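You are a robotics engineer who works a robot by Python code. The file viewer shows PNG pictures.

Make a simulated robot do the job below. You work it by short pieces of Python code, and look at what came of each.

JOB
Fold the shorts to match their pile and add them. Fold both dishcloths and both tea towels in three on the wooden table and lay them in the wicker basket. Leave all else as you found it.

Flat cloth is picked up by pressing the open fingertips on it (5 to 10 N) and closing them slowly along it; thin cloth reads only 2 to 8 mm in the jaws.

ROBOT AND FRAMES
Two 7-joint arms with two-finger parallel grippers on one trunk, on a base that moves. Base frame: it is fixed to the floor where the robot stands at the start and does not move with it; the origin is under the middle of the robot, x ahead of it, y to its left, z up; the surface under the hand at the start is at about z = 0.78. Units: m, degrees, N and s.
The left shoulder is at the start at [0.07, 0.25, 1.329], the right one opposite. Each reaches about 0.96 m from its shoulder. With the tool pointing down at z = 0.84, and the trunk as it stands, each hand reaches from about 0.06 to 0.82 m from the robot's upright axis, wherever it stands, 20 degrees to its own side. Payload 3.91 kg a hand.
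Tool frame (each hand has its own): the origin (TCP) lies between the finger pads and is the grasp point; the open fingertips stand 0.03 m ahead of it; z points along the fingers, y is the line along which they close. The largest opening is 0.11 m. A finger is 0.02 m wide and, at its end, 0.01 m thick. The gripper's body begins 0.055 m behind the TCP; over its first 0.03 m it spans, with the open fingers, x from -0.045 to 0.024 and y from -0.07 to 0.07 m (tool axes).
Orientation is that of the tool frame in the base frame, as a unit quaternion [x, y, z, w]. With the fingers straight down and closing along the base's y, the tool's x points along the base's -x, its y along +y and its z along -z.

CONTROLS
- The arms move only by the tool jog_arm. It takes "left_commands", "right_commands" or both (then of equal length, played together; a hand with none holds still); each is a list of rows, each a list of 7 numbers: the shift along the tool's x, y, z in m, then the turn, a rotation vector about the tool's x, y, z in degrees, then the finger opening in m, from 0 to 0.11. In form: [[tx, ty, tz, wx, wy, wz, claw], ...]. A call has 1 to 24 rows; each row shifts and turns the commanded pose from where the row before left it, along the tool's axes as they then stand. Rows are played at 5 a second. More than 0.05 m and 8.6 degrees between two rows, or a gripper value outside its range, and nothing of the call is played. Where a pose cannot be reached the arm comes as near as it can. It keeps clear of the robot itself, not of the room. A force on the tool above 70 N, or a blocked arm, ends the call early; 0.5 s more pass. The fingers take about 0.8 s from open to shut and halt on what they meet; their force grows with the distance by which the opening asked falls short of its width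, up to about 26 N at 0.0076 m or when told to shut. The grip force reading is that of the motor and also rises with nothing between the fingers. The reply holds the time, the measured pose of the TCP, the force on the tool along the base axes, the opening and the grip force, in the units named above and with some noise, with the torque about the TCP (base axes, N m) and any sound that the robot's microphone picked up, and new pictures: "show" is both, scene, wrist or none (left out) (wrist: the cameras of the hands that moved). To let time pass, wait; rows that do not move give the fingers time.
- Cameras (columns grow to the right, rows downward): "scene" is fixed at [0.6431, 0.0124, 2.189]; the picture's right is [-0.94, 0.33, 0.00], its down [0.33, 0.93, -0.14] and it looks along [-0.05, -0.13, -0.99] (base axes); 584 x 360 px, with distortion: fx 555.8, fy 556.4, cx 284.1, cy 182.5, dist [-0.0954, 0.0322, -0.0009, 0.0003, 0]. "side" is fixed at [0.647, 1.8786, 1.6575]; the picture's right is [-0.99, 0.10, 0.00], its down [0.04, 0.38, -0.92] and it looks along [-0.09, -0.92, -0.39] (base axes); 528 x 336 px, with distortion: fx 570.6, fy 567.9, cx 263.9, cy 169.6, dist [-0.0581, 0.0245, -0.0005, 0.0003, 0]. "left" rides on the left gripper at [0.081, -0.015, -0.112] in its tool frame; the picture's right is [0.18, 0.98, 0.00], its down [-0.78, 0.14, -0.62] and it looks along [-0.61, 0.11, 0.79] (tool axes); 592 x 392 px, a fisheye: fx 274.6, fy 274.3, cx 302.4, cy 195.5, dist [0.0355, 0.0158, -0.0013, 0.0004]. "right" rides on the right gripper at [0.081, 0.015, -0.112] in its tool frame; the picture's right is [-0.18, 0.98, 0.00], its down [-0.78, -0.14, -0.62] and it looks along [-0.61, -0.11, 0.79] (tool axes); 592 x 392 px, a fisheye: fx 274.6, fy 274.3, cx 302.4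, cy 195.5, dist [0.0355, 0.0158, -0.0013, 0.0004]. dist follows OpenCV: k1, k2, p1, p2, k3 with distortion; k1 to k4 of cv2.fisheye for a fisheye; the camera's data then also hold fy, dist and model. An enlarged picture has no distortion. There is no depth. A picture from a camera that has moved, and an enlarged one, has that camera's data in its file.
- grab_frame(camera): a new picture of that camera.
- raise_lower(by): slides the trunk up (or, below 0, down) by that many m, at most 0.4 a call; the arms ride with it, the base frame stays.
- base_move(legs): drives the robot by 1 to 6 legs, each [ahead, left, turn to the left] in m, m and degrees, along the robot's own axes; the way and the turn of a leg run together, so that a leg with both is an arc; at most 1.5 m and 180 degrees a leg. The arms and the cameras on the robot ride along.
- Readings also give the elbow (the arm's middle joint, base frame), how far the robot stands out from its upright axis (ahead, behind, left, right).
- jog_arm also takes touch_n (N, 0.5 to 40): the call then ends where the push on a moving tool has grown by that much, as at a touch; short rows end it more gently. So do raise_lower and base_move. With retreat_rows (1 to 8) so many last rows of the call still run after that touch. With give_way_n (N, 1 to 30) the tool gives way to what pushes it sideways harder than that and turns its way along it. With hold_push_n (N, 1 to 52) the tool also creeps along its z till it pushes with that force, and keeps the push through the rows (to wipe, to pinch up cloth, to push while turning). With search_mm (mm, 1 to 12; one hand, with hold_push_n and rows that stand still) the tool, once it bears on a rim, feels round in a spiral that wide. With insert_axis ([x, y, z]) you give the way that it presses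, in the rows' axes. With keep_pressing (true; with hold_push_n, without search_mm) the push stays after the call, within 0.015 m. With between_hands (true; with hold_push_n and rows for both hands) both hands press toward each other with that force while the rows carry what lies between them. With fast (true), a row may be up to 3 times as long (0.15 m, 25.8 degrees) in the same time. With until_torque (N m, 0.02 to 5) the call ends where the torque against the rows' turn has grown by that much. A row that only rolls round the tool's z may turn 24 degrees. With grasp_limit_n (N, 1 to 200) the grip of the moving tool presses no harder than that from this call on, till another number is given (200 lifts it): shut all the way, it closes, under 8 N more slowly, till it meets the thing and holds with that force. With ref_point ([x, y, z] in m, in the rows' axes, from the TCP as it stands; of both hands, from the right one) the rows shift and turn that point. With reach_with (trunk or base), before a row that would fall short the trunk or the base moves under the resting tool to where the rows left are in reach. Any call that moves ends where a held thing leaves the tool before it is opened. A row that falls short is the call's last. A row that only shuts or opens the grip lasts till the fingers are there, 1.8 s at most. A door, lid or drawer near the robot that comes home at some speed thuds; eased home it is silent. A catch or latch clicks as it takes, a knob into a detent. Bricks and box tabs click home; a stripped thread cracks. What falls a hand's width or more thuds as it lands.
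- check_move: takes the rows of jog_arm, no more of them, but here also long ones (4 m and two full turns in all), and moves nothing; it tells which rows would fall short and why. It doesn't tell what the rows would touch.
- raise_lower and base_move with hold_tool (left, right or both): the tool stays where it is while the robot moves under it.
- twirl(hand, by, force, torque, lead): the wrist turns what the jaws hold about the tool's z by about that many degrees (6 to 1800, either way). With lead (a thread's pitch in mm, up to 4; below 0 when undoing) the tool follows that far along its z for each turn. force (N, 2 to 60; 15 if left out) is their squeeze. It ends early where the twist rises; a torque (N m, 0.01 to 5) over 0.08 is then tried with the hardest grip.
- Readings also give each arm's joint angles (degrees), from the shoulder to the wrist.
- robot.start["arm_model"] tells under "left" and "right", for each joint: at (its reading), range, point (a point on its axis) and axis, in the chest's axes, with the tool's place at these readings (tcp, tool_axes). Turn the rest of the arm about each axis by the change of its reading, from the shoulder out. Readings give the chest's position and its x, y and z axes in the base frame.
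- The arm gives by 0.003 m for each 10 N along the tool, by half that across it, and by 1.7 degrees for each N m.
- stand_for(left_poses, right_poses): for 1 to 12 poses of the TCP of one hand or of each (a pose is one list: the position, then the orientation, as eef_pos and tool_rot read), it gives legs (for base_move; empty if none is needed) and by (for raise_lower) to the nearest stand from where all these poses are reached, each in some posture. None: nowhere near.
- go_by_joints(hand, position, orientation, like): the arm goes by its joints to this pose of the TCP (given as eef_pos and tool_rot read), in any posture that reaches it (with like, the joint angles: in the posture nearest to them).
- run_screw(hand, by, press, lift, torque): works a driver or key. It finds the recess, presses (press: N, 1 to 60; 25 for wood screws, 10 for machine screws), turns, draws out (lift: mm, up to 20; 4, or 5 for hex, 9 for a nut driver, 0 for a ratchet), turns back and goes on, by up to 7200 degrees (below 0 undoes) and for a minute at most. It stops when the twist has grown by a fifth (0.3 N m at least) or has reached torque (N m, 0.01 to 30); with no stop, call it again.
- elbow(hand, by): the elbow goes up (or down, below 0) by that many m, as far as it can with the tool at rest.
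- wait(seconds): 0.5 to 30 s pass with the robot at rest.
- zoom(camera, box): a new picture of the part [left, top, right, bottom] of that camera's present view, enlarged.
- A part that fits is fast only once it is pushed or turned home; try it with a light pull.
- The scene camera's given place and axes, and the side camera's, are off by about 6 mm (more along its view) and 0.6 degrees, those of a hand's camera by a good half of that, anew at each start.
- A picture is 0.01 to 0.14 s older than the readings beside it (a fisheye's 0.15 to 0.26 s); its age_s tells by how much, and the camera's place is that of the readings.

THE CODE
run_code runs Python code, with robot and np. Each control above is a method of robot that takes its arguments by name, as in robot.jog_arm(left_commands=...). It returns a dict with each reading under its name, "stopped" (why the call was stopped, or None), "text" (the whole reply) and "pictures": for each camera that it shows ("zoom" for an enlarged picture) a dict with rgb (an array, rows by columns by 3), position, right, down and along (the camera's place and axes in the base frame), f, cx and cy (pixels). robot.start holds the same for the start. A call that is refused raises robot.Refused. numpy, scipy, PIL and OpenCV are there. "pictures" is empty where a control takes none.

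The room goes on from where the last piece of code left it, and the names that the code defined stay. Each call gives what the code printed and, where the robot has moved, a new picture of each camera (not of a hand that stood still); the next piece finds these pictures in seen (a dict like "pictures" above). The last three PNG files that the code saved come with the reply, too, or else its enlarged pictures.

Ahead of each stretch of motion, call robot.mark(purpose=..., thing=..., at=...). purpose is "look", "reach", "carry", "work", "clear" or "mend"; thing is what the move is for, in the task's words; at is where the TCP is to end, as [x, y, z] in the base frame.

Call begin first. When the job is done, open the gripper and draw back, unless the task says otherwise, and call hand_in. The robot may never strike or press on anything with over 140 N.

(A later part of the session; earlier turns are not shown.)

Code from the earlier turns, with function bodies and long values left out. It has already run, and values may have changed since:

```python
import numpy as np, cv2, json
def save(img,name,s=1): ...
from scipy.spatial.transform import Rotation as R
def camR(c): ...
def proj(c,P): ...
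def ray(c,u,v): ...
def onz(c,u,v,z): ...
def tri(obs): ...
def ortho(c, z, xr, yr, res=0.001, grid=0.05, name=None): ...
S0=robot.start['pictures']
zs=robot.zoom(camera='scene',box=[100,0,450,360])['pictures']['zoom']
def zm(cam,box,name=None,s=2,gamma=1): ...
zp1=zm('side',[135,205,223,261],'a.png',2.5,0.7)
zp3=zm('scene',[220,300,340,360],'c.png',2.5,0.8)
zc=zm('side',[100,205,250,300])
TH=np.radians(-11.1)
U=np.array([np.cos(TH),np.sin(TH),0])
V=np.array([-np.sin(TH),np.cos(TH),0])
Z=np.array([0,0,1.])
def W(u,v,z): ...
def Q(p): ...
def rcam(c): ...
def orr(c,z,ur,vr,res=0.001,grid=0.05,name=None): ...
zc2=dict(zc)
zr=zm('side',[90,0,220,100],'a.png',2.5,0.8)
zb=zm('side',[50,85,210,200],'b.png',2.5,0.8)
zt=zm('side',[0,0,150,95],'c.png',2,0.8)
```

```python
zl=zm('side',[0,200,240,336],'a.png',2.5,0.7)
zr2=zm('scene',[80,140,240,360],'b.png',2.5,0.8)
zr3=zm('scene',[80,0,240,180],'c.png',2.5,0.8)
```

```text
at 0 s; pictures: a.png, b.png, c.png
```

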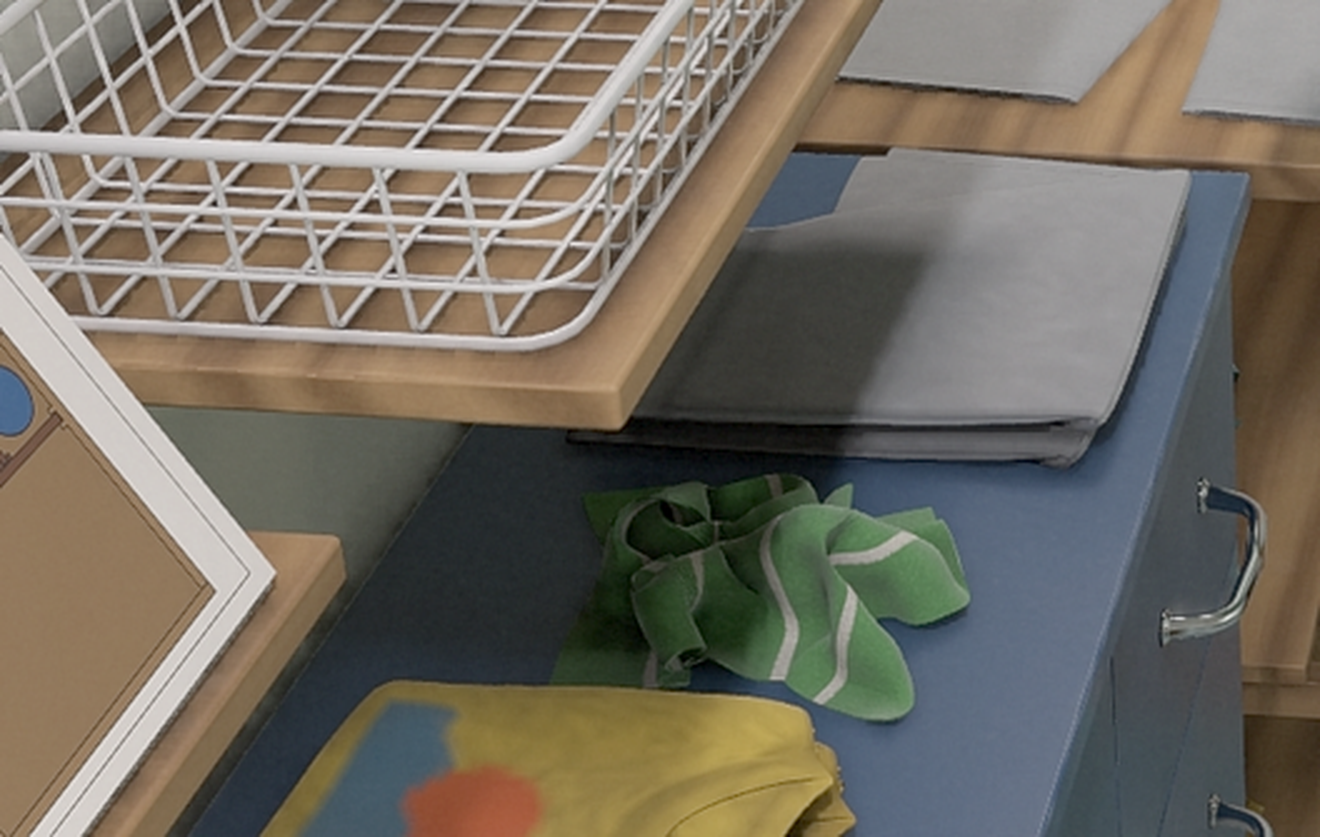

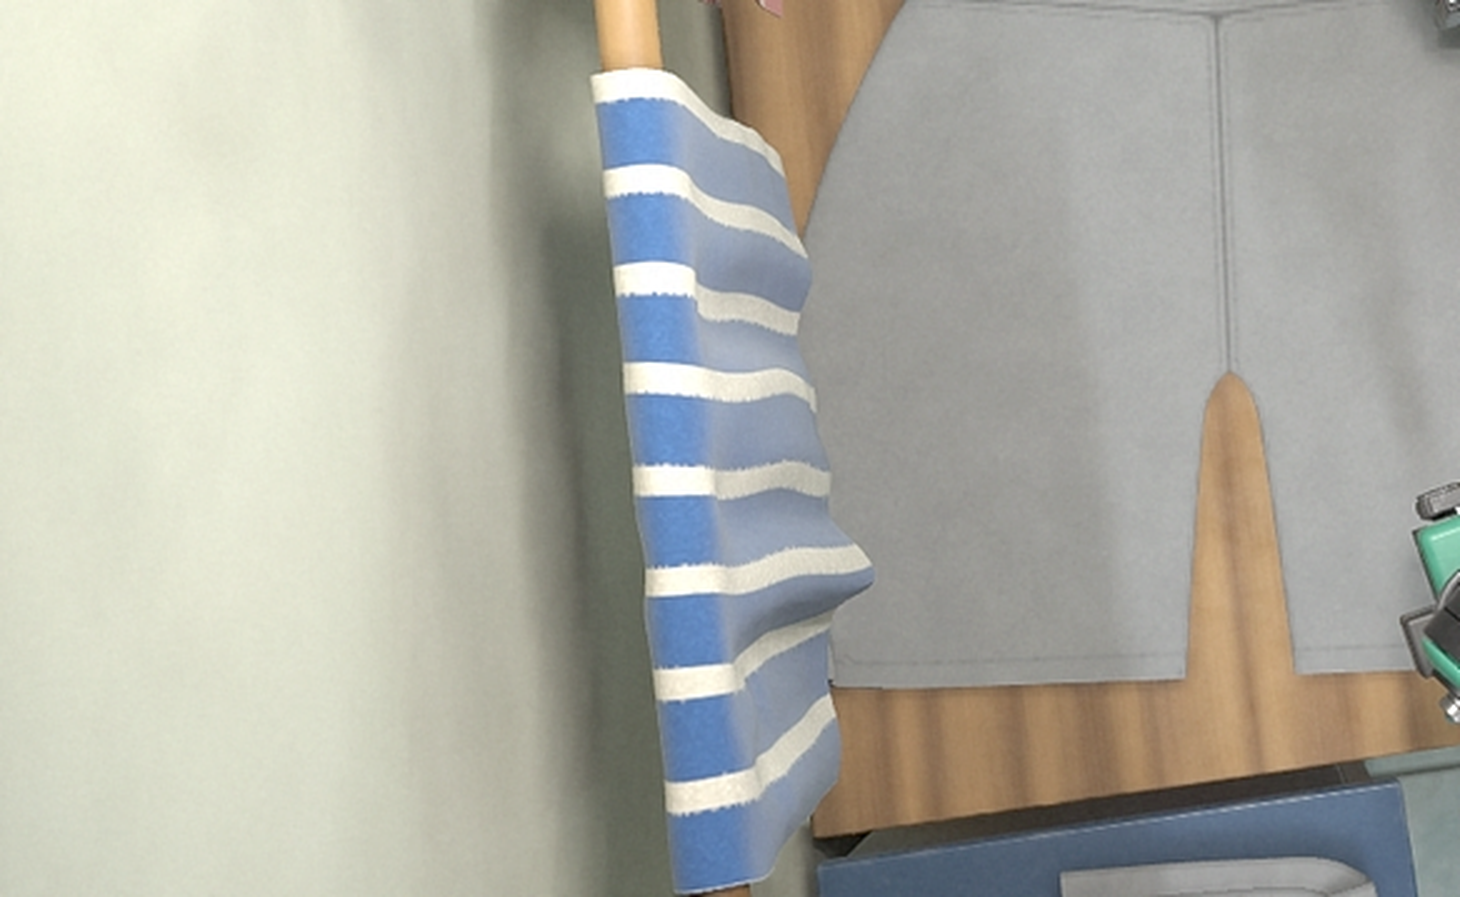

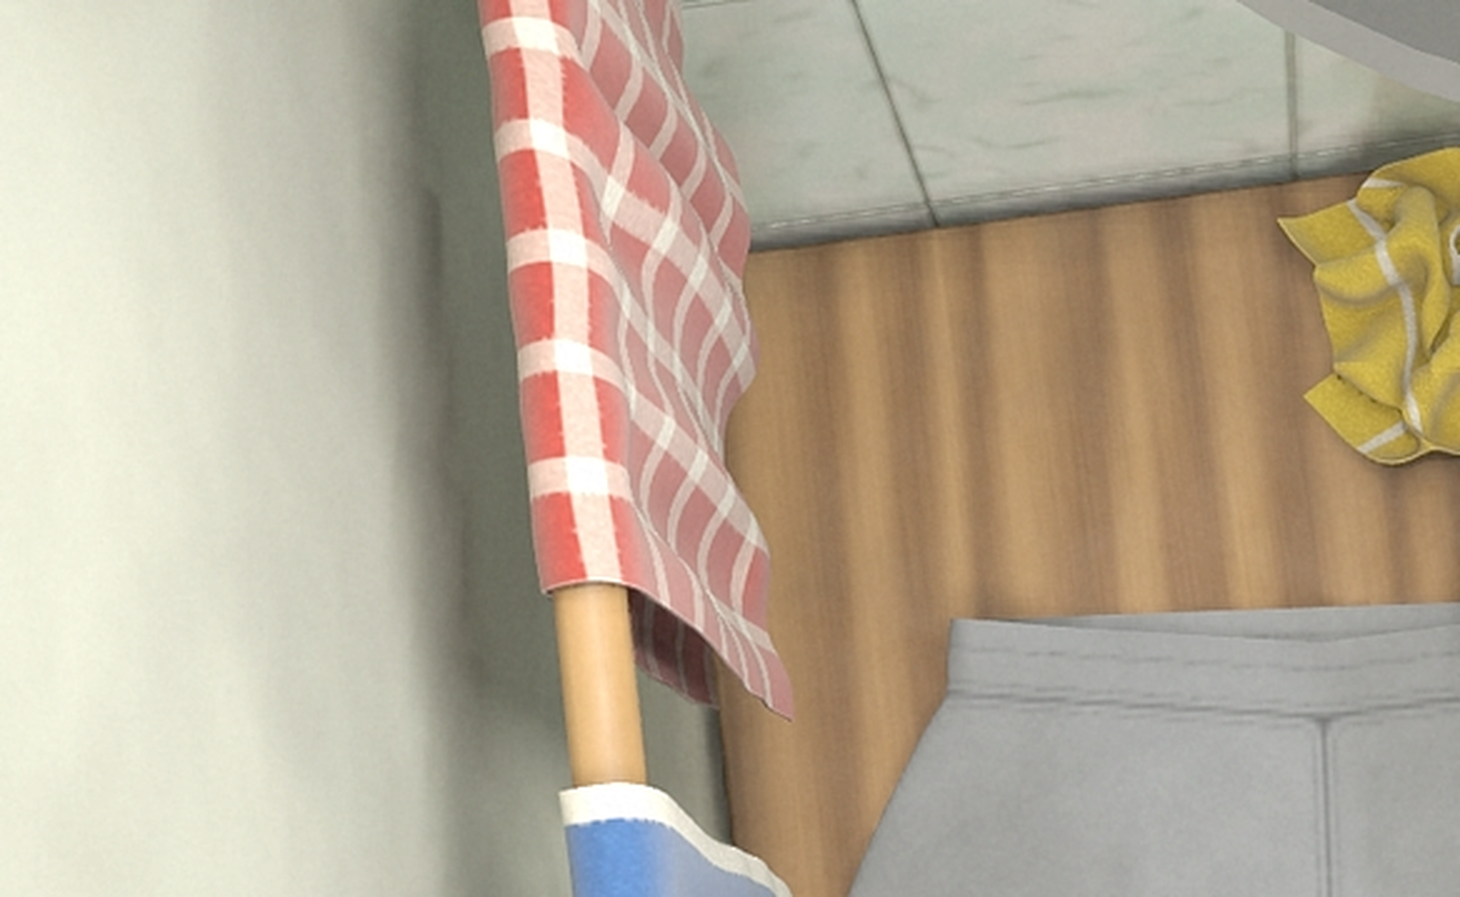

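```python
np.set_printoptions(precision=4,suppress=True,linewidth=160)
def T(*obs):
    P,e=tri([(c,u/s,v/s) for c,u,v,s in obs]); return Q(P),np.round(e,4)
def onu(c,u,v,uu,s=1):
    D=Q(ray(c,u/s,v/s)); p=Q(c['position']); return p+D*(uu-p[0])/D[0]
def onv(c,u,v,vv,s=1):
    D=Q(ray(c,u/s,v/s)); p=Q(c['position']); return p+D*(vv-p[1])/D[1]
def onZ(c,u,v,z,s=1): return Q(onz(c,u/s,v/s,z))
print('red front left corner',T((zr,826,562,2.5),(zr3,792,720,2.5)))
print('red top left',T((zr,752,40,2.5),(zr3,590,580,2.5)))
print('blue top right',T((zr,715,57,2.5),(zr3,605,785,2.5)))
print('blue top left',T((zr,515,153,2.5),(zr2,715,890,2.5)))
print('blue bulge',T((zr,707,692,2.5),(zr2,873,578,2.5)))
print('blue front right corner',T((zr,772,605,2.5),(zr2,782,165,2.5)))
print('blue front left corner',T((zr,586,738,2.5),(zr2,836,780,2.5)))
print('red back left',T((zr,787,540,2.5),(zr3,718,708,2.5)))
print('table back', onZ(zr3,735,840,0.783,2.5), onZ(zr2,815,835,0.783,2.5), onZ(zr2,820,865,0.783,2.5))
print('cab back side', onZ(zl,470,425,0.783,2.5), onZ(zl,200,830,0.783,2.5))
for uu in (0.92,0.93):
    print(uu,'mount',onu(zr,215,212,uu,2.5),'shelf/wall',onu(zb,0,690,uu,2.5),onu(zb,180,540,uu,2.5))
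print('shelf corner in scene', [onZ(zp3,905,845,z,2.5) for z in (1.05,1.1,1.15,1.5,1.55,1.6)])
print('shelf far corner',T((zp3,905,845,2.5),(zb,1147,262,2.5)))
print('side wall', onZ(zr3,1000,225,0.783,2.5))
```

```text
red front left corner (array([ 0.8041, -0.1043,  1.1901]), array([0.0006, 0.0006]))
red top left (array([ 0.8192, -0.0984,  1.4196]), array([0.0014, 0.0014]))
blue top right (array([ 0.8204, -0.0376,  1.4196]), array([0.0006, 0.0006]))
blue top left (array([0.821 , 0.2443, 1.418 ]), array([0.0006, 0.0006]))
blue bulge (array([0.7913, 0.1531, 1.1943]), array([0.0014, 0.0014]))
blue front right corner (array([ 0.8124, -0.0365,  1.1858]), array([0.0007, 0.0007]))
blue front left corner (array([0.817 , 0.2364, 1.1964]), array([0.0015, 0.0015]))
red back left (array([ 0.8264, -0.1113,  1.1986]), array([0.0036, 0.0036]))
table back [ 0.9134 -0.1425  0.783 ] [0.9141 0.3095 0.783 ] [0.9131 0.3276 0.783 ]
cab back side [0.9118 0.6418 0.783 ] [0.9039 0.9613 0.783 ]
0.92 mount [0.92   0.2906 1.4023] shelf/wall [0.92   0.7935 1.1151] [0.92   0.6532 1.1125]
0.93 mount [0.93   0.2647 1.3983] shelf/wall [0.93   0.7754 1.1067] [0.93   0.6329 1.104 ]
shelf corner in scene [array([0.637 , 0.3392, 1.05  ]), array([0.6366, 0.3303, 1.1   ]), array([0.6362, 0.3214, 1.15  ]), array([0.6337, 0.2589, 1.5   ]), array([0.6333, 0.25  , 1.55  ]), array([0.633 , 0.2411, 1.6   ])]
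shelf far corner (array([0.6351, 0.3263, 1.121 ]), array([0.0014, 0.0014]))
side wall [ 0.734 -0.458  0.783]
at 0 s; pictures: none, as the robot has not moved
```

```python
print('shelf near corner',onZ(zl,620,395,1.121,2.5),'under',onu(zl,622,428,0.636,2.5))
print('basket floor back-right',onZ(zb,555,258,1.128,2.5),'front right outside bottom',onZ(zb,1080,275,1.123,2.5),'front left bottom',onZ(zb,860,610,1.123,2.5),'back left bottom',onZ(zb,225,598,1.123,2.5))
for z in (1.19,1.2,1.21):
    print(z,[onZ(zb,a,b,z,2.5) for a,b in [(530,103),(1105,115),(880,450),(150,420)]])
print('upper shelf', [onu(zt,583,92,u,2) for u in (0.62,0.635,0.66,0.7)], onu(zt,583,168,0.635,2))
print('green',[onZ(zl,a,b,0.785,2.5) for a,b in [(585,497),(850,487),(935,510),(968,600),(900,718),(550,683)]])
print('yellow shirt',[onZ(zl,a,b,0.81,2.5) for a,b in [(390,683),(805,703)]])
print('pile near edge',[onZ(zl,a,b,0.785,2.5) for a,b in [(568,440),(1065,467)]],onZ(zl,1100,420,0.812,2.5))
print('picture',onu(zl,340,537,0.80,2.5))
zy=zm('scene',[255,15,355,105],'a.png',2.5,0.8)
zg=zm('side',[95,268,183,324],'b.png',2.5,0.6)
zyw=zm('right',[25,20,215,220],'c.png',2,0.8)
```

```text
shelf near corner [0.6232 1.1324 1.121 ] under [0.636  1.1035 1.0895]
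basket floor back-right [0.8785 0.3656 1.128 ] front right outside bottom [0.6567 0.3525 1.123 ] front left bottom [0.6517 0.7189 1.123 ] back left bottom [0.8699 0.7288 1.123 ]
1.19 [array([0.8891, 0.3474, 1.19  ]), array([0.6447, 0.343 , 1.19  ]), array([0.6338, 0.7423, 1.19  ]), array([0.8831, 0.737 , 1.19  ])]
1.2 [array([0.876 , 0.3821, 1.2   ]), array([0.6368, 0.3777, 1.2   ]), array([0.6261, 0.7685, 1.2   ]), array([0.87  , 0.7633, 1.2   ])]
1.21 [array([0.8628, 0.4168, 1.21  ]), array([0.6289, 0.4125, 1.21  ]), array([0.6184, 0.7947, 1.21  ]), array([0.857 , 0.7897, 1.21  ])]
upper shelf [array([0.62  , 1.1382, 1.5497]), array([0.635 , 1.1023, 1.545 ]), array([0.66  , 1.0425, 1.5373]), array([0.7   , 0.9468, 1.5248])] [0.635  1.1073 1.5293]
green [array([0.8273, 0.7039, 0.785 ]), array([0.6974, 0.6827, 0.785 ]), array([0.6497, 0.6987, 0.785 ]), array([0.6155, 0.7711, 0.785 ]), array([0.6248, 0.8614, 0.785 ]), array([0.7904, 0.8515, 0.785 ])]
yellow shirt [array([0.8462, 0.8901, 0.81  ]), array([0.6589, 0.8868, 0.81  ])]
pile near edge [array([0.8544, 0.6539, 0.785 ]), array([0.5932, 0.6547, 0.785 ])] [0.5746 0.6514 0.812 ]
picture [0.8    0.9974 0.9629]
at 0 s; pictures: a.png, b.png, c.png
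```

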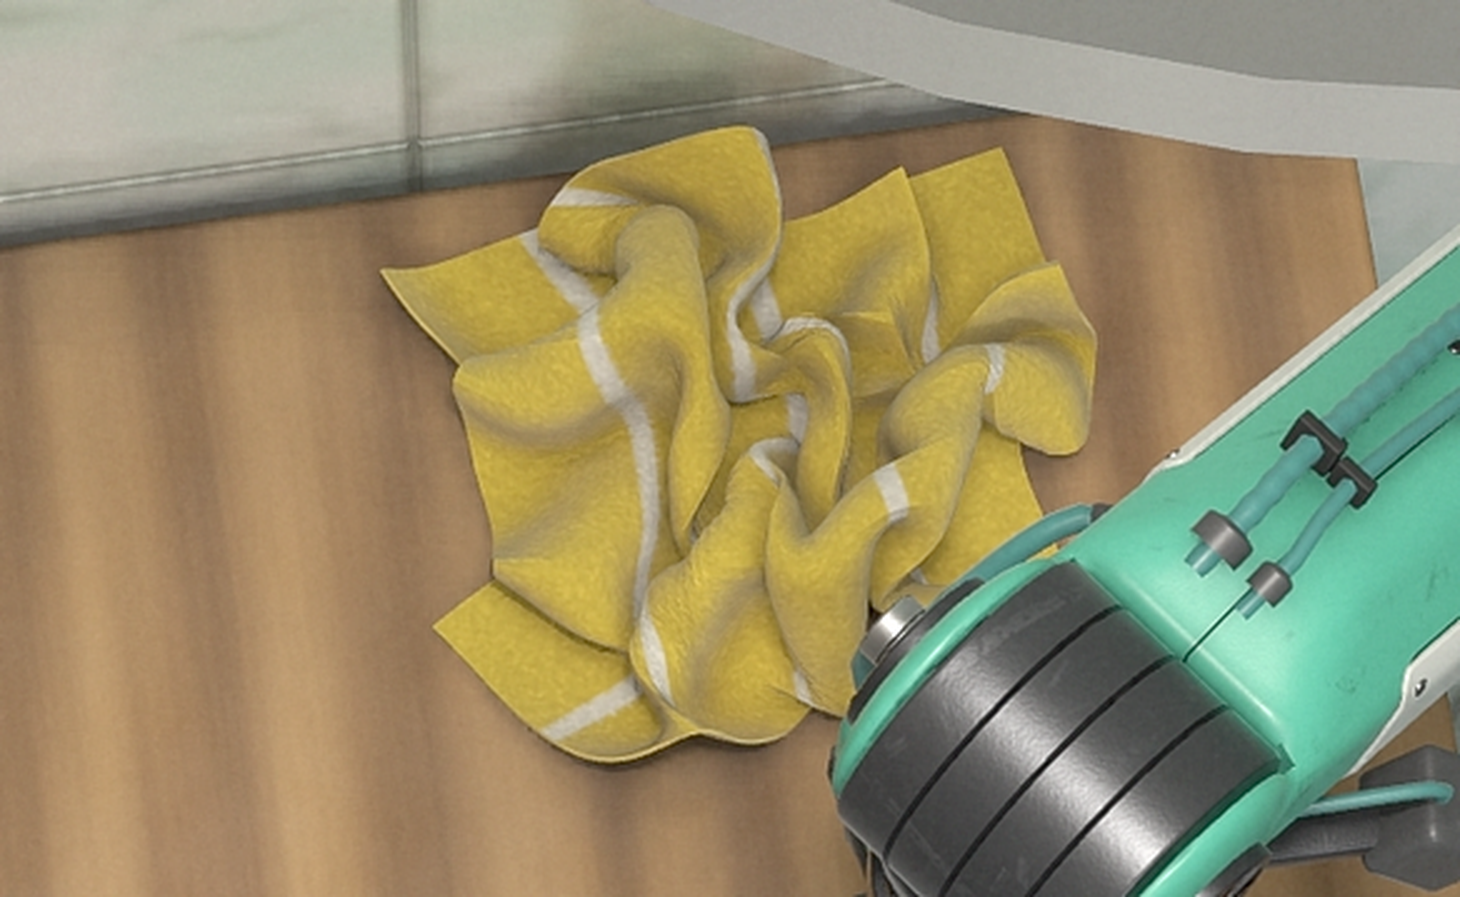

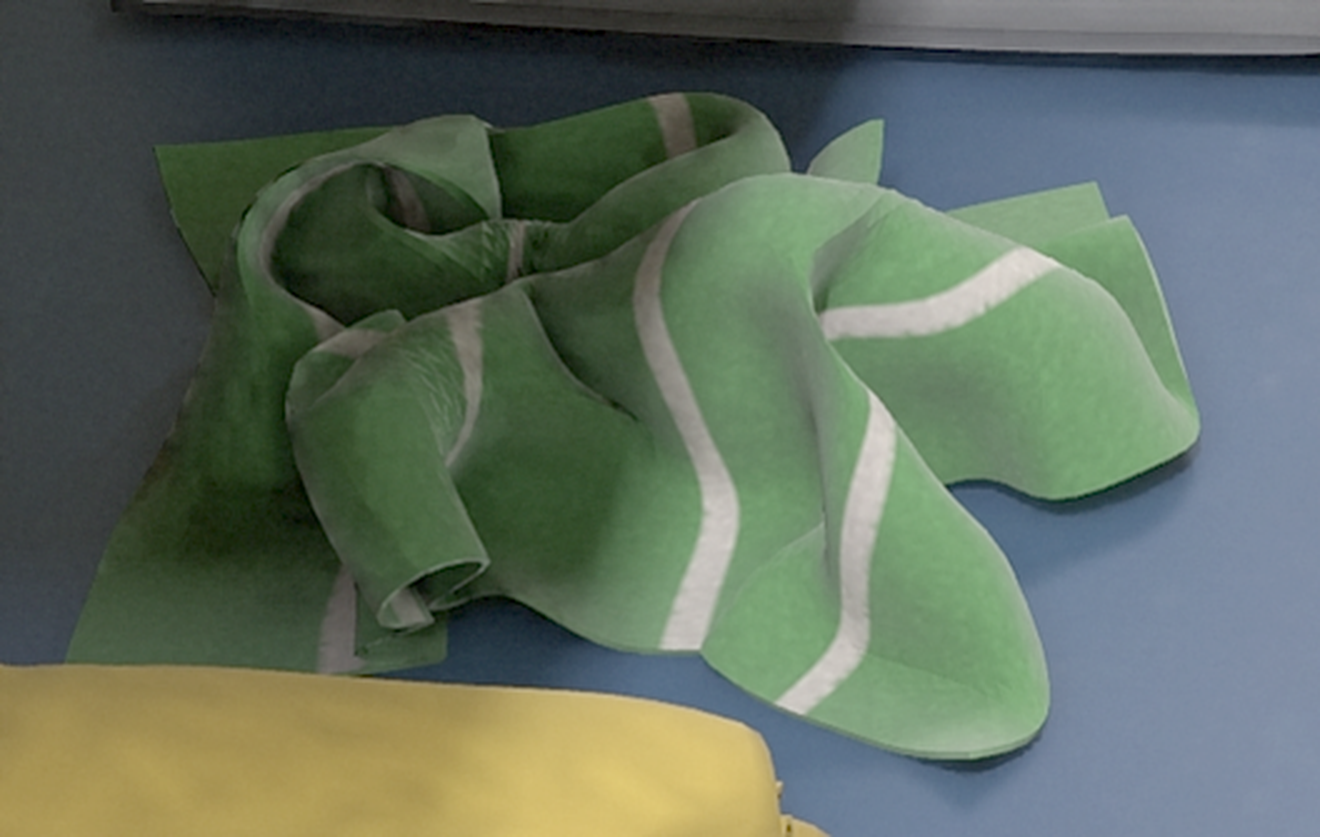

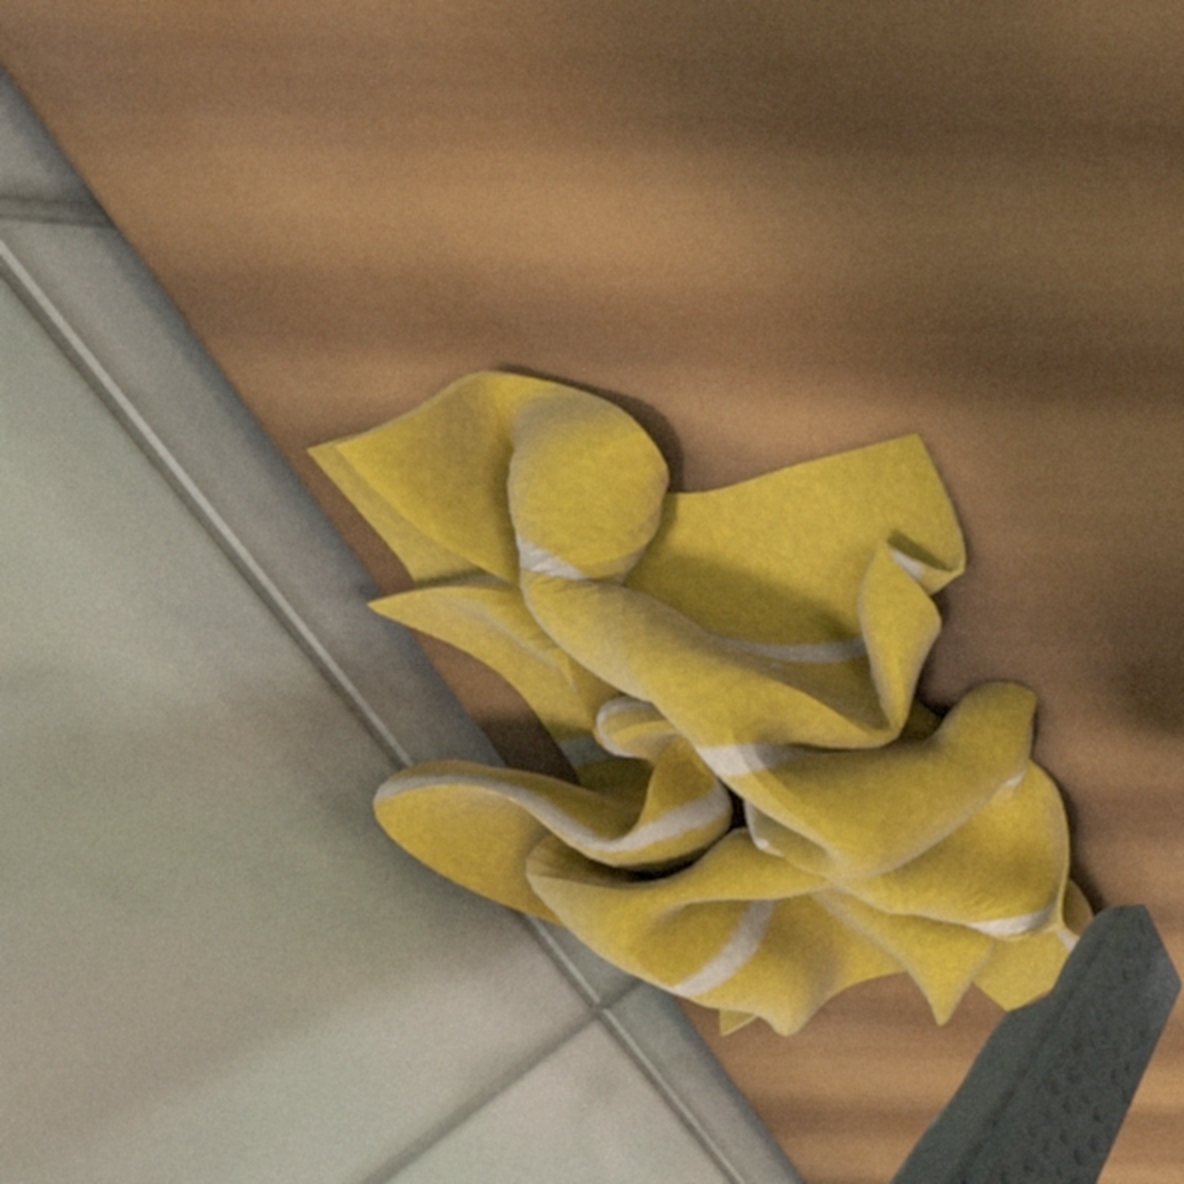

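```python
from scipy.spatial.transform import Slerp
from scipy.interpolate import PchipInterpolator
ST={'r':robot.start}
RB=R.from_euler('z',TH)          # room -> base
D0=R.from_matrix(np.array([[-1,0,0],[0,1,0],[0,0,-1.]]).T)
def Rt(yaw=0,tilt=0,td=0):
    # tool rotation in room axes: yaw about the vertical, then lean the fingers by tilt toward direction td (0=+u, 90=+v)
    a=np.radians(td); ax=np.array([np.sin(a),-np.cos(a),0])
    return R.from_rotvec(ax*np.radians(tilt))*R.from_euler('z',yaw,degrees=True)*D0
def upd(r):
    d=dict(ST['r']); d.update({k:v for k,v in r.items() if k!='pictures'}); ST['r']=d; return r
def pose(h):
    r=ST['r']; return Q(r[h+'_eef_pos']), RB.inv()*R.from_quat(r[h+'_tool_rot'])
def tip(h):
    p,o=pose(h); return p+o.apply([0,0,0.03])
def stat():
    r=ST['r']
    print('t',r['clock'],'stopped',r.get('stopped'),'base',Q(list(r['robot x, y, heading'][:2])+[0])[:2],round(r['robot x, y, heading'][2]+11.1,1),'chest z',r['chest position'][2])
    for h in ('left','right'):
        p,o=pose(h)
        print(h,'tip',tip(h),'z',np.round(o.apply([0,0,1]),2),'x',np.round(o.apply([1,0,0]),2),'w',r[h+'_width'],'g',r[h+'_gripper_force'],'F',np.round(Q(r[h+'_ft_force']),1),'elb',np.round(Q(r[h+'_elbow']),3),r[h+'_joint angles'])
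OPEN={'left':0.11,'right':0.11}
def plan(paths,step=0.04,ang=7.5,smooth=True,minrows=None,start=None):
    # paths: {hand:[(tip position, rotation, opening),...]}; returns {hand:[(tcp,rot,opening)]} incl. start
    hs=list(paths); n=len(paths[hs[0]]); K={}
    for h in hs:
        if start: p0,o0,w0=start[h]
        else: p0,o0,w0=tip(h),pose(h)[1],OPEN[h]
        k=[(np.array(p0,float),o0,w0)]
        for w in paths[h]:
            k.append((k[-1][0] if w[0] is None else np.array(w[0],float), k[-1][1] if w[1] is None else w[1], k[-1][2] if w[2] is None else w[2]))
        K[h]=k
    steps=step if hasattr(step,'__len__') else [step]*n
    ns=[]
    for i in range(n):
        m=1 if minrows is None else minrows[i]
        for h in hs:
            a,b=K[h][i],K[h][i+1]
            m=max(m,np.linalg.norm(b[0]-a[0])/steps[i],np.degrees((a[1].inv()*b[1]).magnitude())/ang)
        ns.append(int(np.ceil(m-1e-6)))
    t=np.concatenate([[0],np.cumsum(ns)]); tt=np.arange(t[-1]+1); out={}
    for h in hs:
        P=np.array([k[0] for k in K[h]])
        Pp=PchipInterpolator(t,P)(tt) if (smooth and n>1) else np.stack([np.interp(tt,t,P[:,j]) for j in range(3)],1)
        Rr=Slerp(t,R.concatenate([k[1] for k in K[h]]))(tt)
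        Wd=np.interp(tt,t,[k[2] for k in K[h]])
        out[h]=[(Pp[i]-Rr[i].apply([0,0,0.03]),Rr[i],Wd[i]) for i in range(len(tt))]
    return out
def torows(seq):
    rows=[]
    for a,b in zip(seq[:-1],seq[1:]):
        d=a[1].inv().apply(b[0]-a[0]); w=(a[1].inv()*b[1]).as_rotvec(degrees=True)
        rows.append([float(x) for x in (*d,*w,np.clip(b[2],0,0.11))])
    return rows
def run(pl,**kw):
    rows={h:torows(s) for h,s in pl.items()}
    for h,rr in rows.items():
        a=np.array(rr); assert kw.get('fast') or (np.linalg.norm(a[:,:3],axis=1).max()<=0.05 and np.linalg.norm(a[:,3:6],axis=1).max()<=8.6),(h,np.linalg.norm(a[:,:3],axis=1).max())
    n=len(next(iter(rows.values()))); nc=int(np.ceil(n/24)); sz=int(np.ceil(n/nc))
    for i in range(0,n,sz):
        r=upd(robot.jog_arm(**{h+'_commands':rr[i:i+sz] for h,rr in rows.items()},**kw))
        for h in rows: OPEN[h]=rows[h][i:i+sz][-1][6]
        if r['stopped']: print('STOPPED',r['stopped']); break
    return r
def go(paths,step=0.04,ang=7.5,smooth=True,minrows=None,**kw): return run(plan(paths,step,ang,smooth,minrows),**kw)
def chk(paths):
    pl=plan(paths,step=10,ang=170,smooth=False)
    return robot.check_move(**{h+'_commands':torows(s) for h,s in pl.items()})
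def mark(p,thing,at): robot.mark(purpose=p,thing=thing,at=[float(x) for x in W(*at)])
stat()
r=chk({'left':[((0.75,0.2,0.9),Rt(90),0.04),((0.84,0.2,0.785),Rt(90),0.04)],'right':[((0.7,-0.2,0.9),Rt(90),0.04),((0.77,-0.22,0.785),Rt(90),0.04)]})
print(r)
```

```text
t 0.0 stopped None base [-0.0044 -0.0021] 11.1 chest z 1.3288
left tip [0.4959 0.2264 0.9118] z [-0.01  0.01 -1.  ] x [-0.98 -0.19  0.01] w 0.11 g 0.1 F [0. 0. 0.] elb [0.243 0.495 1.096] [47.1, 30.8, -64.1, 102.6, 54.8, -98.1, 60.7]
right tip [ 0.4657 -0.182   0.8819] z [-0.01 -0.01 -1.  ] x [-0.98 -0.2   0.01] w 0.11 g 0.1 F [0. 0. 0.] elb [ 0.186 -0.382  0.965] [3.0, 24.5, -14.2, 120.6, 26.9, -115.2, 26.0]
{'stopped': None, 'text': 'left hand would fall short: row 2 (row 2: joint 4 at its end (1 is at the shoulder); short by 0.131 m and 0.0 degrees; no clear posture reaches the last pose from here; it does with the base 0.2 m ahead and 0.0 to the left; with reach_with the robot looks for a place from which the rows are in reach)', 'left hand would fall short': 'row 2 (row 2: joint 4 at its end (1 is at the shoulder); short by 0.131 m and 0.0 degrees; no clear posture reaches the last pose from here; it does with the base 0.2 m ahead and 0.0 to the left; with reach_with the robot looks for a place from which the rows are in reach)', 'pictures': {}}
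at 0 s; pictures: scene, side
```

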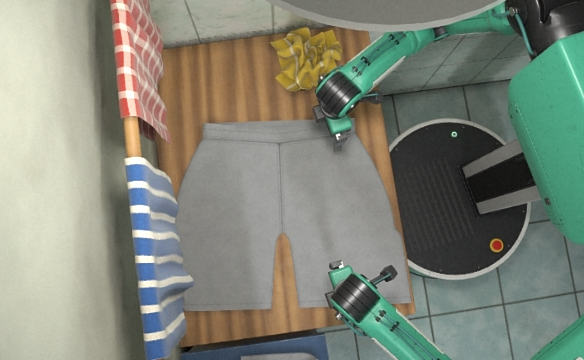

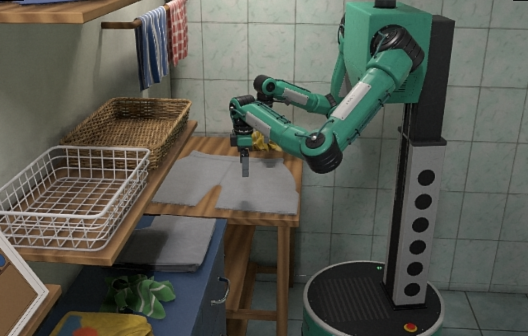

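```python
from scipy.optimize import least_squares
AM=robot.start['arm_model']
def fk(h,q):
    m=AM[h]; Rm=np.eye(3); t=np.zeros(3); pts=[]
    for i in range(7):
        p=np.array(m['point'][i]); a=np.array(m['axis'][i]); a=a/np.linalg.norm(a)
        pts.append(Rm@p+t)
        Ri=R.from_rotvec(a*np.radians(q[i]-m['at'][i])).as_matrix()
        t=Rm@(p-Ri@p)+t; Rm=Rm@Ri
    return Rm@np.array(m['tcp'])+t, Rm@np.array(m['tool_axes']).T, np.array(pts)
def chest_now():
    r=ST['r']; return Q(r['chest position']), RB.inv().as_matrix()@np.array(r['chest axes']).T
def chest_at(u,v,hd,z):
    Rc=R.from_euler('z',hd,degrees=True).as_matrix(); return np.array([u,v,z])+Rc@np.array([0.008,0,0]),Rc
def ik(h,tipp,o,q0,ch=None,w=0.002):
    cp,cR=ch or chest_now(); tcp=np.array(tipp)-o.apply([0,0,0.03])
    pt=cR.T@(tcp-cp); Rg=cR.T@o.as_matrix(); rg=np.array(AM[h]['range']); q0=np.clip(np.array(q0,float),rg[:,0]+1.01,rg[:,1]-1.01)
    def f(q):
        p,Rm,_=fk(h,q); return np.concatenate([(p-pt)*100,R.from_matrix(Rg.T@Rm).as_rotvec()*30,(q-q0)*w])
    s=least_squares(f,q0,bounds=(rg[:,0]+1,rg[:,1]-1),xtol=1e-6,ftol=1e-6)
    e=f(s.x); pts=fk(h,s.x)[2]@cR.T+cp
    return s.x,np.linalg.norm(e[:3])/100+np.linalg.norm(e[3:6])/30*0.1,pts
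def sim(paths,ch=None,q=None,start=None,every=3):
    pl=plan(paths,start=start); out={}
    for h,s in pl.items():
        qq=np.array(q[h] if q else ST['r'][h+'_joint angles'])
        for i,(p,o,w) in enumerate(s):
            qq,e,pts=ik(h,p+o.apply([0,0,0.03]),o,qq,ch)
            if i%every==0 or i==len(s)-1: print(h[0],i,np.round(p+o.apply([0,0,0.03]),2),'e%.3f'%e,'elb',np.round(pts[3],2),np.round(qq).astype(int))
        out[h]=qq
    return out
zleg=zm('side',[200,200,420,336],'a.png',2.5,0.7)
```

```text
at 0 s; pictures: a.png
```

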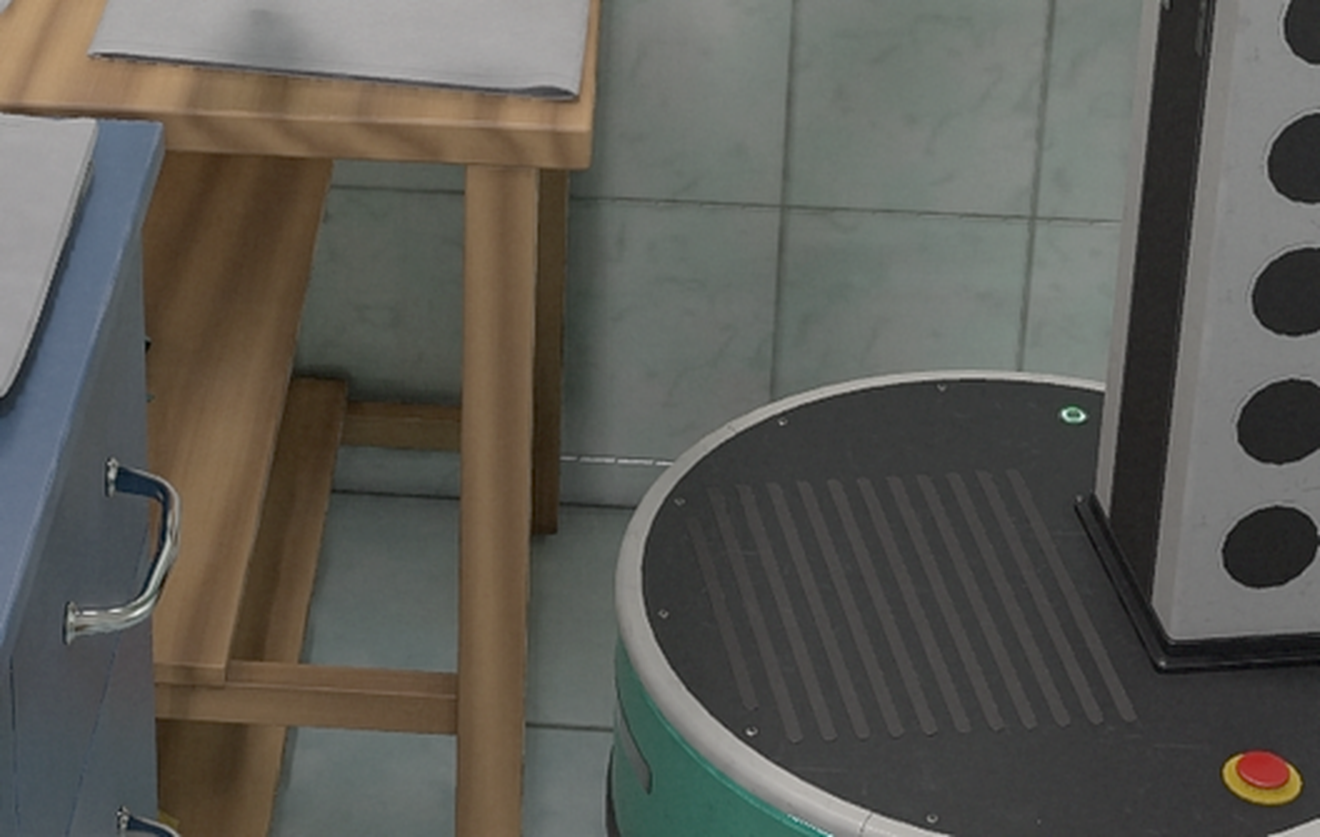

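```python
print('table corner',onZ(zleg,590,133,0.783,2.5))
print('leg',onv(zleg,530,400,0.275,2.5),onv(zleg,462,400,0.275,2.5),onv(zleg,527,800,0.275,2.5))
print('far leg foot',onZ(zleg,555,533,0,2.5),'wall-floor',onZ(zleg,600,508,0,2.5))
print('shelf',onv(zleg,228,665,0.275,2.5),onv(zleg,345,385,-0.42,2.5))
zsw=zm('scene',[360,60,584,200])
print(onZ(S0['scene'],420,91,0),onZ(S0['scene'],500,83,0))
ch=chest_at(0.035,0.13,-8,1.25)
st={h:(tip(h)+[0.04,0.1,0],pose(h)[1],0.11) for h in ('left','right')}
for ly,ry in ((90,-90),(-90,90)):
  print(ly,ry)
  sim({'left':[((0.75,0.2,0.88),Rt(ly),0.04),((0.83,0.2,0.785),Rt(ly),0.04),((0.62,0.23,1.0),Rt(ly,15),0),((0.36,0.26,0.80),Rt(ly,45),0)],
     'right':[((0.7,-0.2,0.88),Rt(ry),0.04),((0.765,-0.225,0.785),Rt(ry),0.04),((0.59,-0.21,0.93),Rt(ry,15),0),((0.42,-0.19,0.80),Rt(ry,45),0)]},ch=ch,start=st,every=5)
```

```text
table corner [0.3144 0.3157 0.783 ]
leg [0.3461 0.275  0.5849] [0.3857 0.275  0.5825] [0.3431 0.275  0.2982]
far leg foot [ 0.3538 -0.4438  0.    ] wall-floor [ 0.3173 -0.4842  0.    ]
shelf [0.5268 0.275  0.3858] [ 0.5286 -0.42    0.1499]
[-0.0207 -0.4652  0.    ] [-0.3607 -0.4544  0.    ]
90 -90
l 0 [0.54 0.33 0.91] e0.000 elb [0.37 0.65 1.07] [  43   53  -53  121   66 -101   76]
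l 5 [0.6  0.26 0.91] e0.000 elb [0.42 0.57 1.04] [  47   38  -53  107   61 -106  101]
l 10 [0.68 0.21 0.9 ] e0.000 elb [0.45 0.49 1.03] [  51   27  -51   89   55 -105  121]
l 15 [0.77 0.2  0.86] e0.000 elb [0.48 0.43 1.05] [ 56  18 -50  65  49 -98 130]
l 20 [0.81 0.2  0.82] e0.000 elb [0.48 0.41 1.04] [ 56  15 -52  54  46 -88 126]
l 25 [0.65 0.23 0.99] e0.000 elb [0.45 0.52 1.04] [  50   31  -45  109   49 -112  150]
l 30 [0.51 0.24 0.96] e0.000 elb [0.38 0.58 1.  ] [  37   40  -53  140   30 -112  166]
l 35 [0.36 0.26 0.8 ] e0.000 elb [0.14 0.62 0.94] [ -9  42 -65 137 -36 -86 169]
r 0 [ 0.51 -0.08  0.88] e0.000 elb [ 0.27 -0.33  0.97] [  36   28  -46  113   48 -114   38]
r 5 [ 0.57 -0.13  0.88] e0.000 elb [ 0.28 -0.32  0.97] [  37   25  -38  101   44 -114   60]
r 10 [ 0.64 -0.17  0.88] e0.000 elb [ 0.31 -0.29  0.97] [  40   20  -31   87   37 -113   83]
r 15 [ 0.72 -0.21  0.86] e0.000 elb [ 0.36 -0.26  1.  ] [  48   14  -26   65   30 -105   99]
r 20 [ 0.75 -0.22  0.81] e0.000 elb [ 0.36 -0.25  1.  ] [ 48  13 -27  55  28 -93  96]
r 25 [ 0.61 -0.21  0.92] e0.000 elb [ 0.26 -0.31  0.95] [  32   24  -20  103   32 -111  108]
r 30 [ 0.51 -0.2   0.91] e0.000 elb [ 0.12 -0.33  0.91] [  8  30 -13 128  26 -98 112]
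r 35 [ 0.42 -0.19  0.8 ] e0.000 elb [-0.09 -0.3   0.93] [-26  29 -10 131   5 -55 112]
-90 90
l 0 [0.54 0.33 0.91] e0.000 elb [0.37 0.65 1.07] [  43   53  -53  121   66 -101   76]
l 5 [0.6  0.26 0.91] e0.000 elb [0.43 0.58 1.07] [  53   41  -61  107   65 -101   40]
l 10 [0.68 0.21 0.9 ] e0.000 elb [0.48 0.52 1.09] [ 61  32 -67  89  65 -96  -2]
l 15 [0.77 0.2  0.86] e0.000 elb [0.5  0.46 1.1 ] [ 66  23 -71  65  66 -88 -44]
l 20 [0.81 0.2  0.82] e0.000 elb [0.5  0.43 1.09] [ 64  19 -72  54  63 -80 -49]
l 25 [0.65 0.23 0.99] e0.000 elb [0.47 0.57 1.13] [ 67  40 -68 109  63 -98 -20]
l 30 [0.51 0.24 0.96] e0.000 elb [0.43 0.61 1.1 ] [  58   47  -76  140   40 -102    1]
l 35 [0.36 0.26 0.8 ] e0.000 elb [0.21 0.63 0.96] [  5  45 -80 137 -33 -93  -1]
r 0 [ 0.51 -0.08  0.88] e0.000 elb [ 0.27 -0.33  0.97] [  36   28  -46  113   48 -114   38]
r 5 [ 0.57 -0.13  0.88] e0.000 elb [ 0.29 -0.36  1.01] [  44   32  -50  101   54 -107    3]
r 10 [ 0.64 -0.17  0.88] e0.000 elb [ 0.33 -0.36  1.05] [  52   31  -54   87   57 -101  -34]
r 15 [ 0.72 -0.21  0.86] e0.000 elb [ 0.37 -0.33  1.07] [ 59  26 -58  65  58 -93 -68]
r 20 [ 0.75 -0.22  0.81] e0.000 elb [ 0.37 -0.31  1.06] [ 58  23 -59  55  55 -83 -73]
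r 25 [ 0.61 -0.21  0.92] e0.000 elb [ 0.27 -0.43  1.07] [ 50  45 -53 103  56 -92 -52]
r 30 [ 0.51 -0.2   0.91] e0.000 elb [ 0.16 -0.48  1.07] [ 34  59 -52 128  40 -78 -38]
r 35 [ 0.42 -0.19  0.8 ] e0.000 elb [ 0.05 -0.48  1.06] [  5  63 -58 131  -9 -57 -16]
at 0 s; pictures: 025_zoom.png
```

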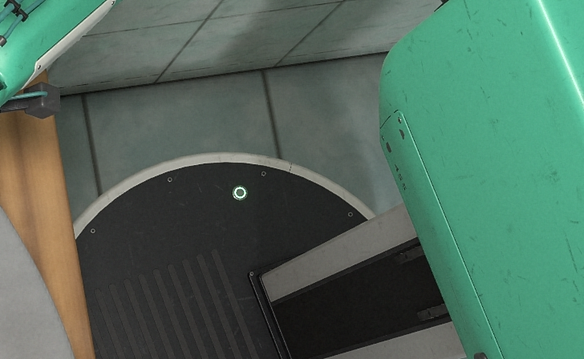

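```python
def base_to(*tg,**kw):
    x,y,hd=ST['r']['robot x, y, heading']; legs=[]
    for (u,v,h) in tg:
        P=W(u,v,0); th=h-11.1-hd; d=R.from_euler('z',-(hd+th/2),degrees=True).apply([P[0]-x,P[1]-y,0])/np.sinc(np.radians(th)/2/np.pi)
        legs.append([float(d[0]),float(d[1]),float(th)]); x,y,hd=P[0],P[1],h-11.1
    r=upd(robot.base_move(legs=legs,**kw)); print(legs,r['stopped']); return r
mark('reach','shorts',(0.6,0.2,0.94))
r=base_to((0.035,0.13,-8))
r=upd(robot.raise_lower(by=-0.08,hold_tool='both'))
stat(); print(r['text'])
```

```text
[[0.043138845766256935, 0.13157724352287883, -19.1]] None
t 3.8 stopped None base [0.0381 0.1319] -8.4 chest z 1.2489
left tip [0.5844 0.1796 0.913 ] z [-0.    0.01 -1.  ] x [-0.99  0.15  0.01] w 0.11 g 0.1 F [-0.1  0.2  0. ] elb [0.457 0.516 1.043] [52.4, 30.8, -60.2, 107.5, 61.2, -106.3, 63.9]
right tip [ 0.4189 -0.1945  0.883 ] z [-0.01 -0.   -1.  ] x [-0.99  0.15  0.01] w 0.11 g 0.0 F [-0.2  0.2 -0.4] elb [ 0.142 -0.394  0.961] [17.0, 41.1, -26.5, 127.2, 49.7, -115.3, 47.0]
clock: 3.8
left_eef_pos: [0.6081, 0.0635, 0.943]
left_tool_rot: [0.171, 0.985, 0.004, -0.002]
left_ft_force: [-0.1, 0.2, 0.0]
left_wrist_torque: [-0.04, -0.02, 0.0]
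left_width: 0.11
left_gripper_force: 0.1
left_joint angles: [52.4, 30.8, -60.2, 107.5, 61.2, -106.3, 63.9]
left_elbow: [0.5481, 0.418, 1.043]
right_eef_pos: [0.3739, -0.2714, 0.913]
right_tool_rot: [0.169, 0.986, -0.002, -0.004]
right_ft_force: [-0.2, 0.2, -0.4]
right_wrist_torque: [-0.03, -0.03, 0.0]
right_width: 0.11
right_gripper_force: 0.0
right_joint angles: [17.0, 41.1, -26.5, 127.2, 49.7, -115.3, 47.0]
right_elbow: [0.0633, -0.4141, 0.9611]
trunk travel left (down, up): [-0.684, 0.256]
robot x, y, heading: [0.0628, 0.1221, -19.5]
stands out: [0.58, 0.29, 0.52, 0.59]
chest position: [0.0696, 0.1209, 1.2489]
chest axes: [[0.942, -0.3355, -0.0032], [0.3355, 0.942, 0.0004], [0.0028, -0.0015, 1.0]]
at 4 s; pictures: scene, right, left, side
```

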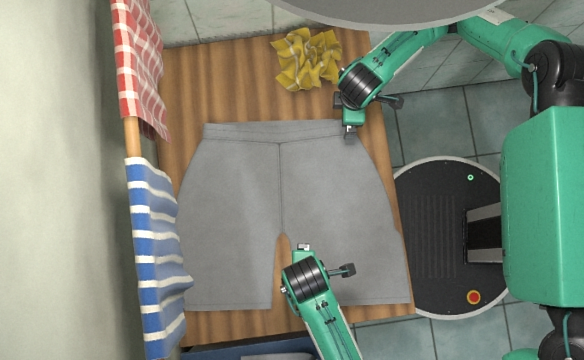

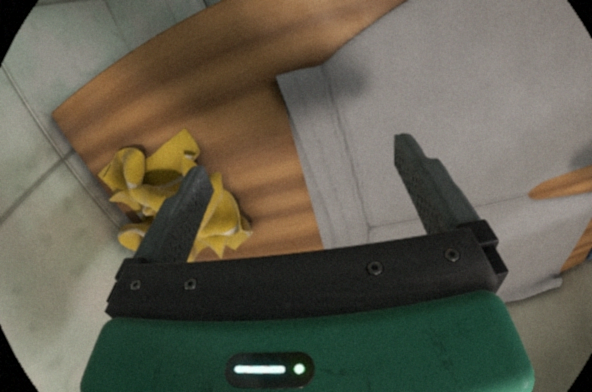

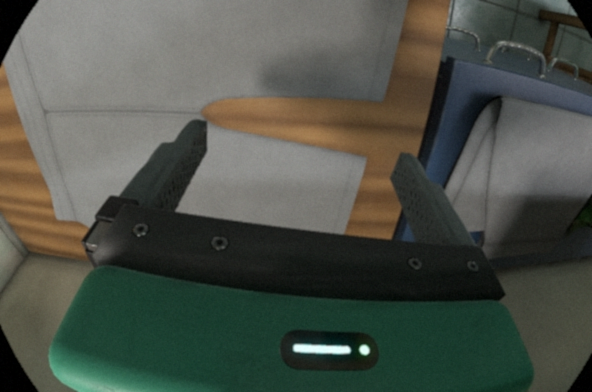

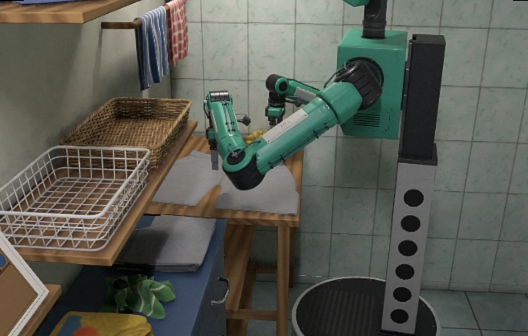

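```python
zA=zm('right',[480,220,592,332],'a.png',2,0.8)
zB=zm('left',[420,70,592,270],'b.png',2,0.7)
zs=zm('scene',[150,90,430,330])
orr(zs,0.787,(0.28,0.98),(-0.35,0.38),res=0.0007,name='c.png');
```

```text
at 4 s; pictures: a.png, b.png, c.png
```

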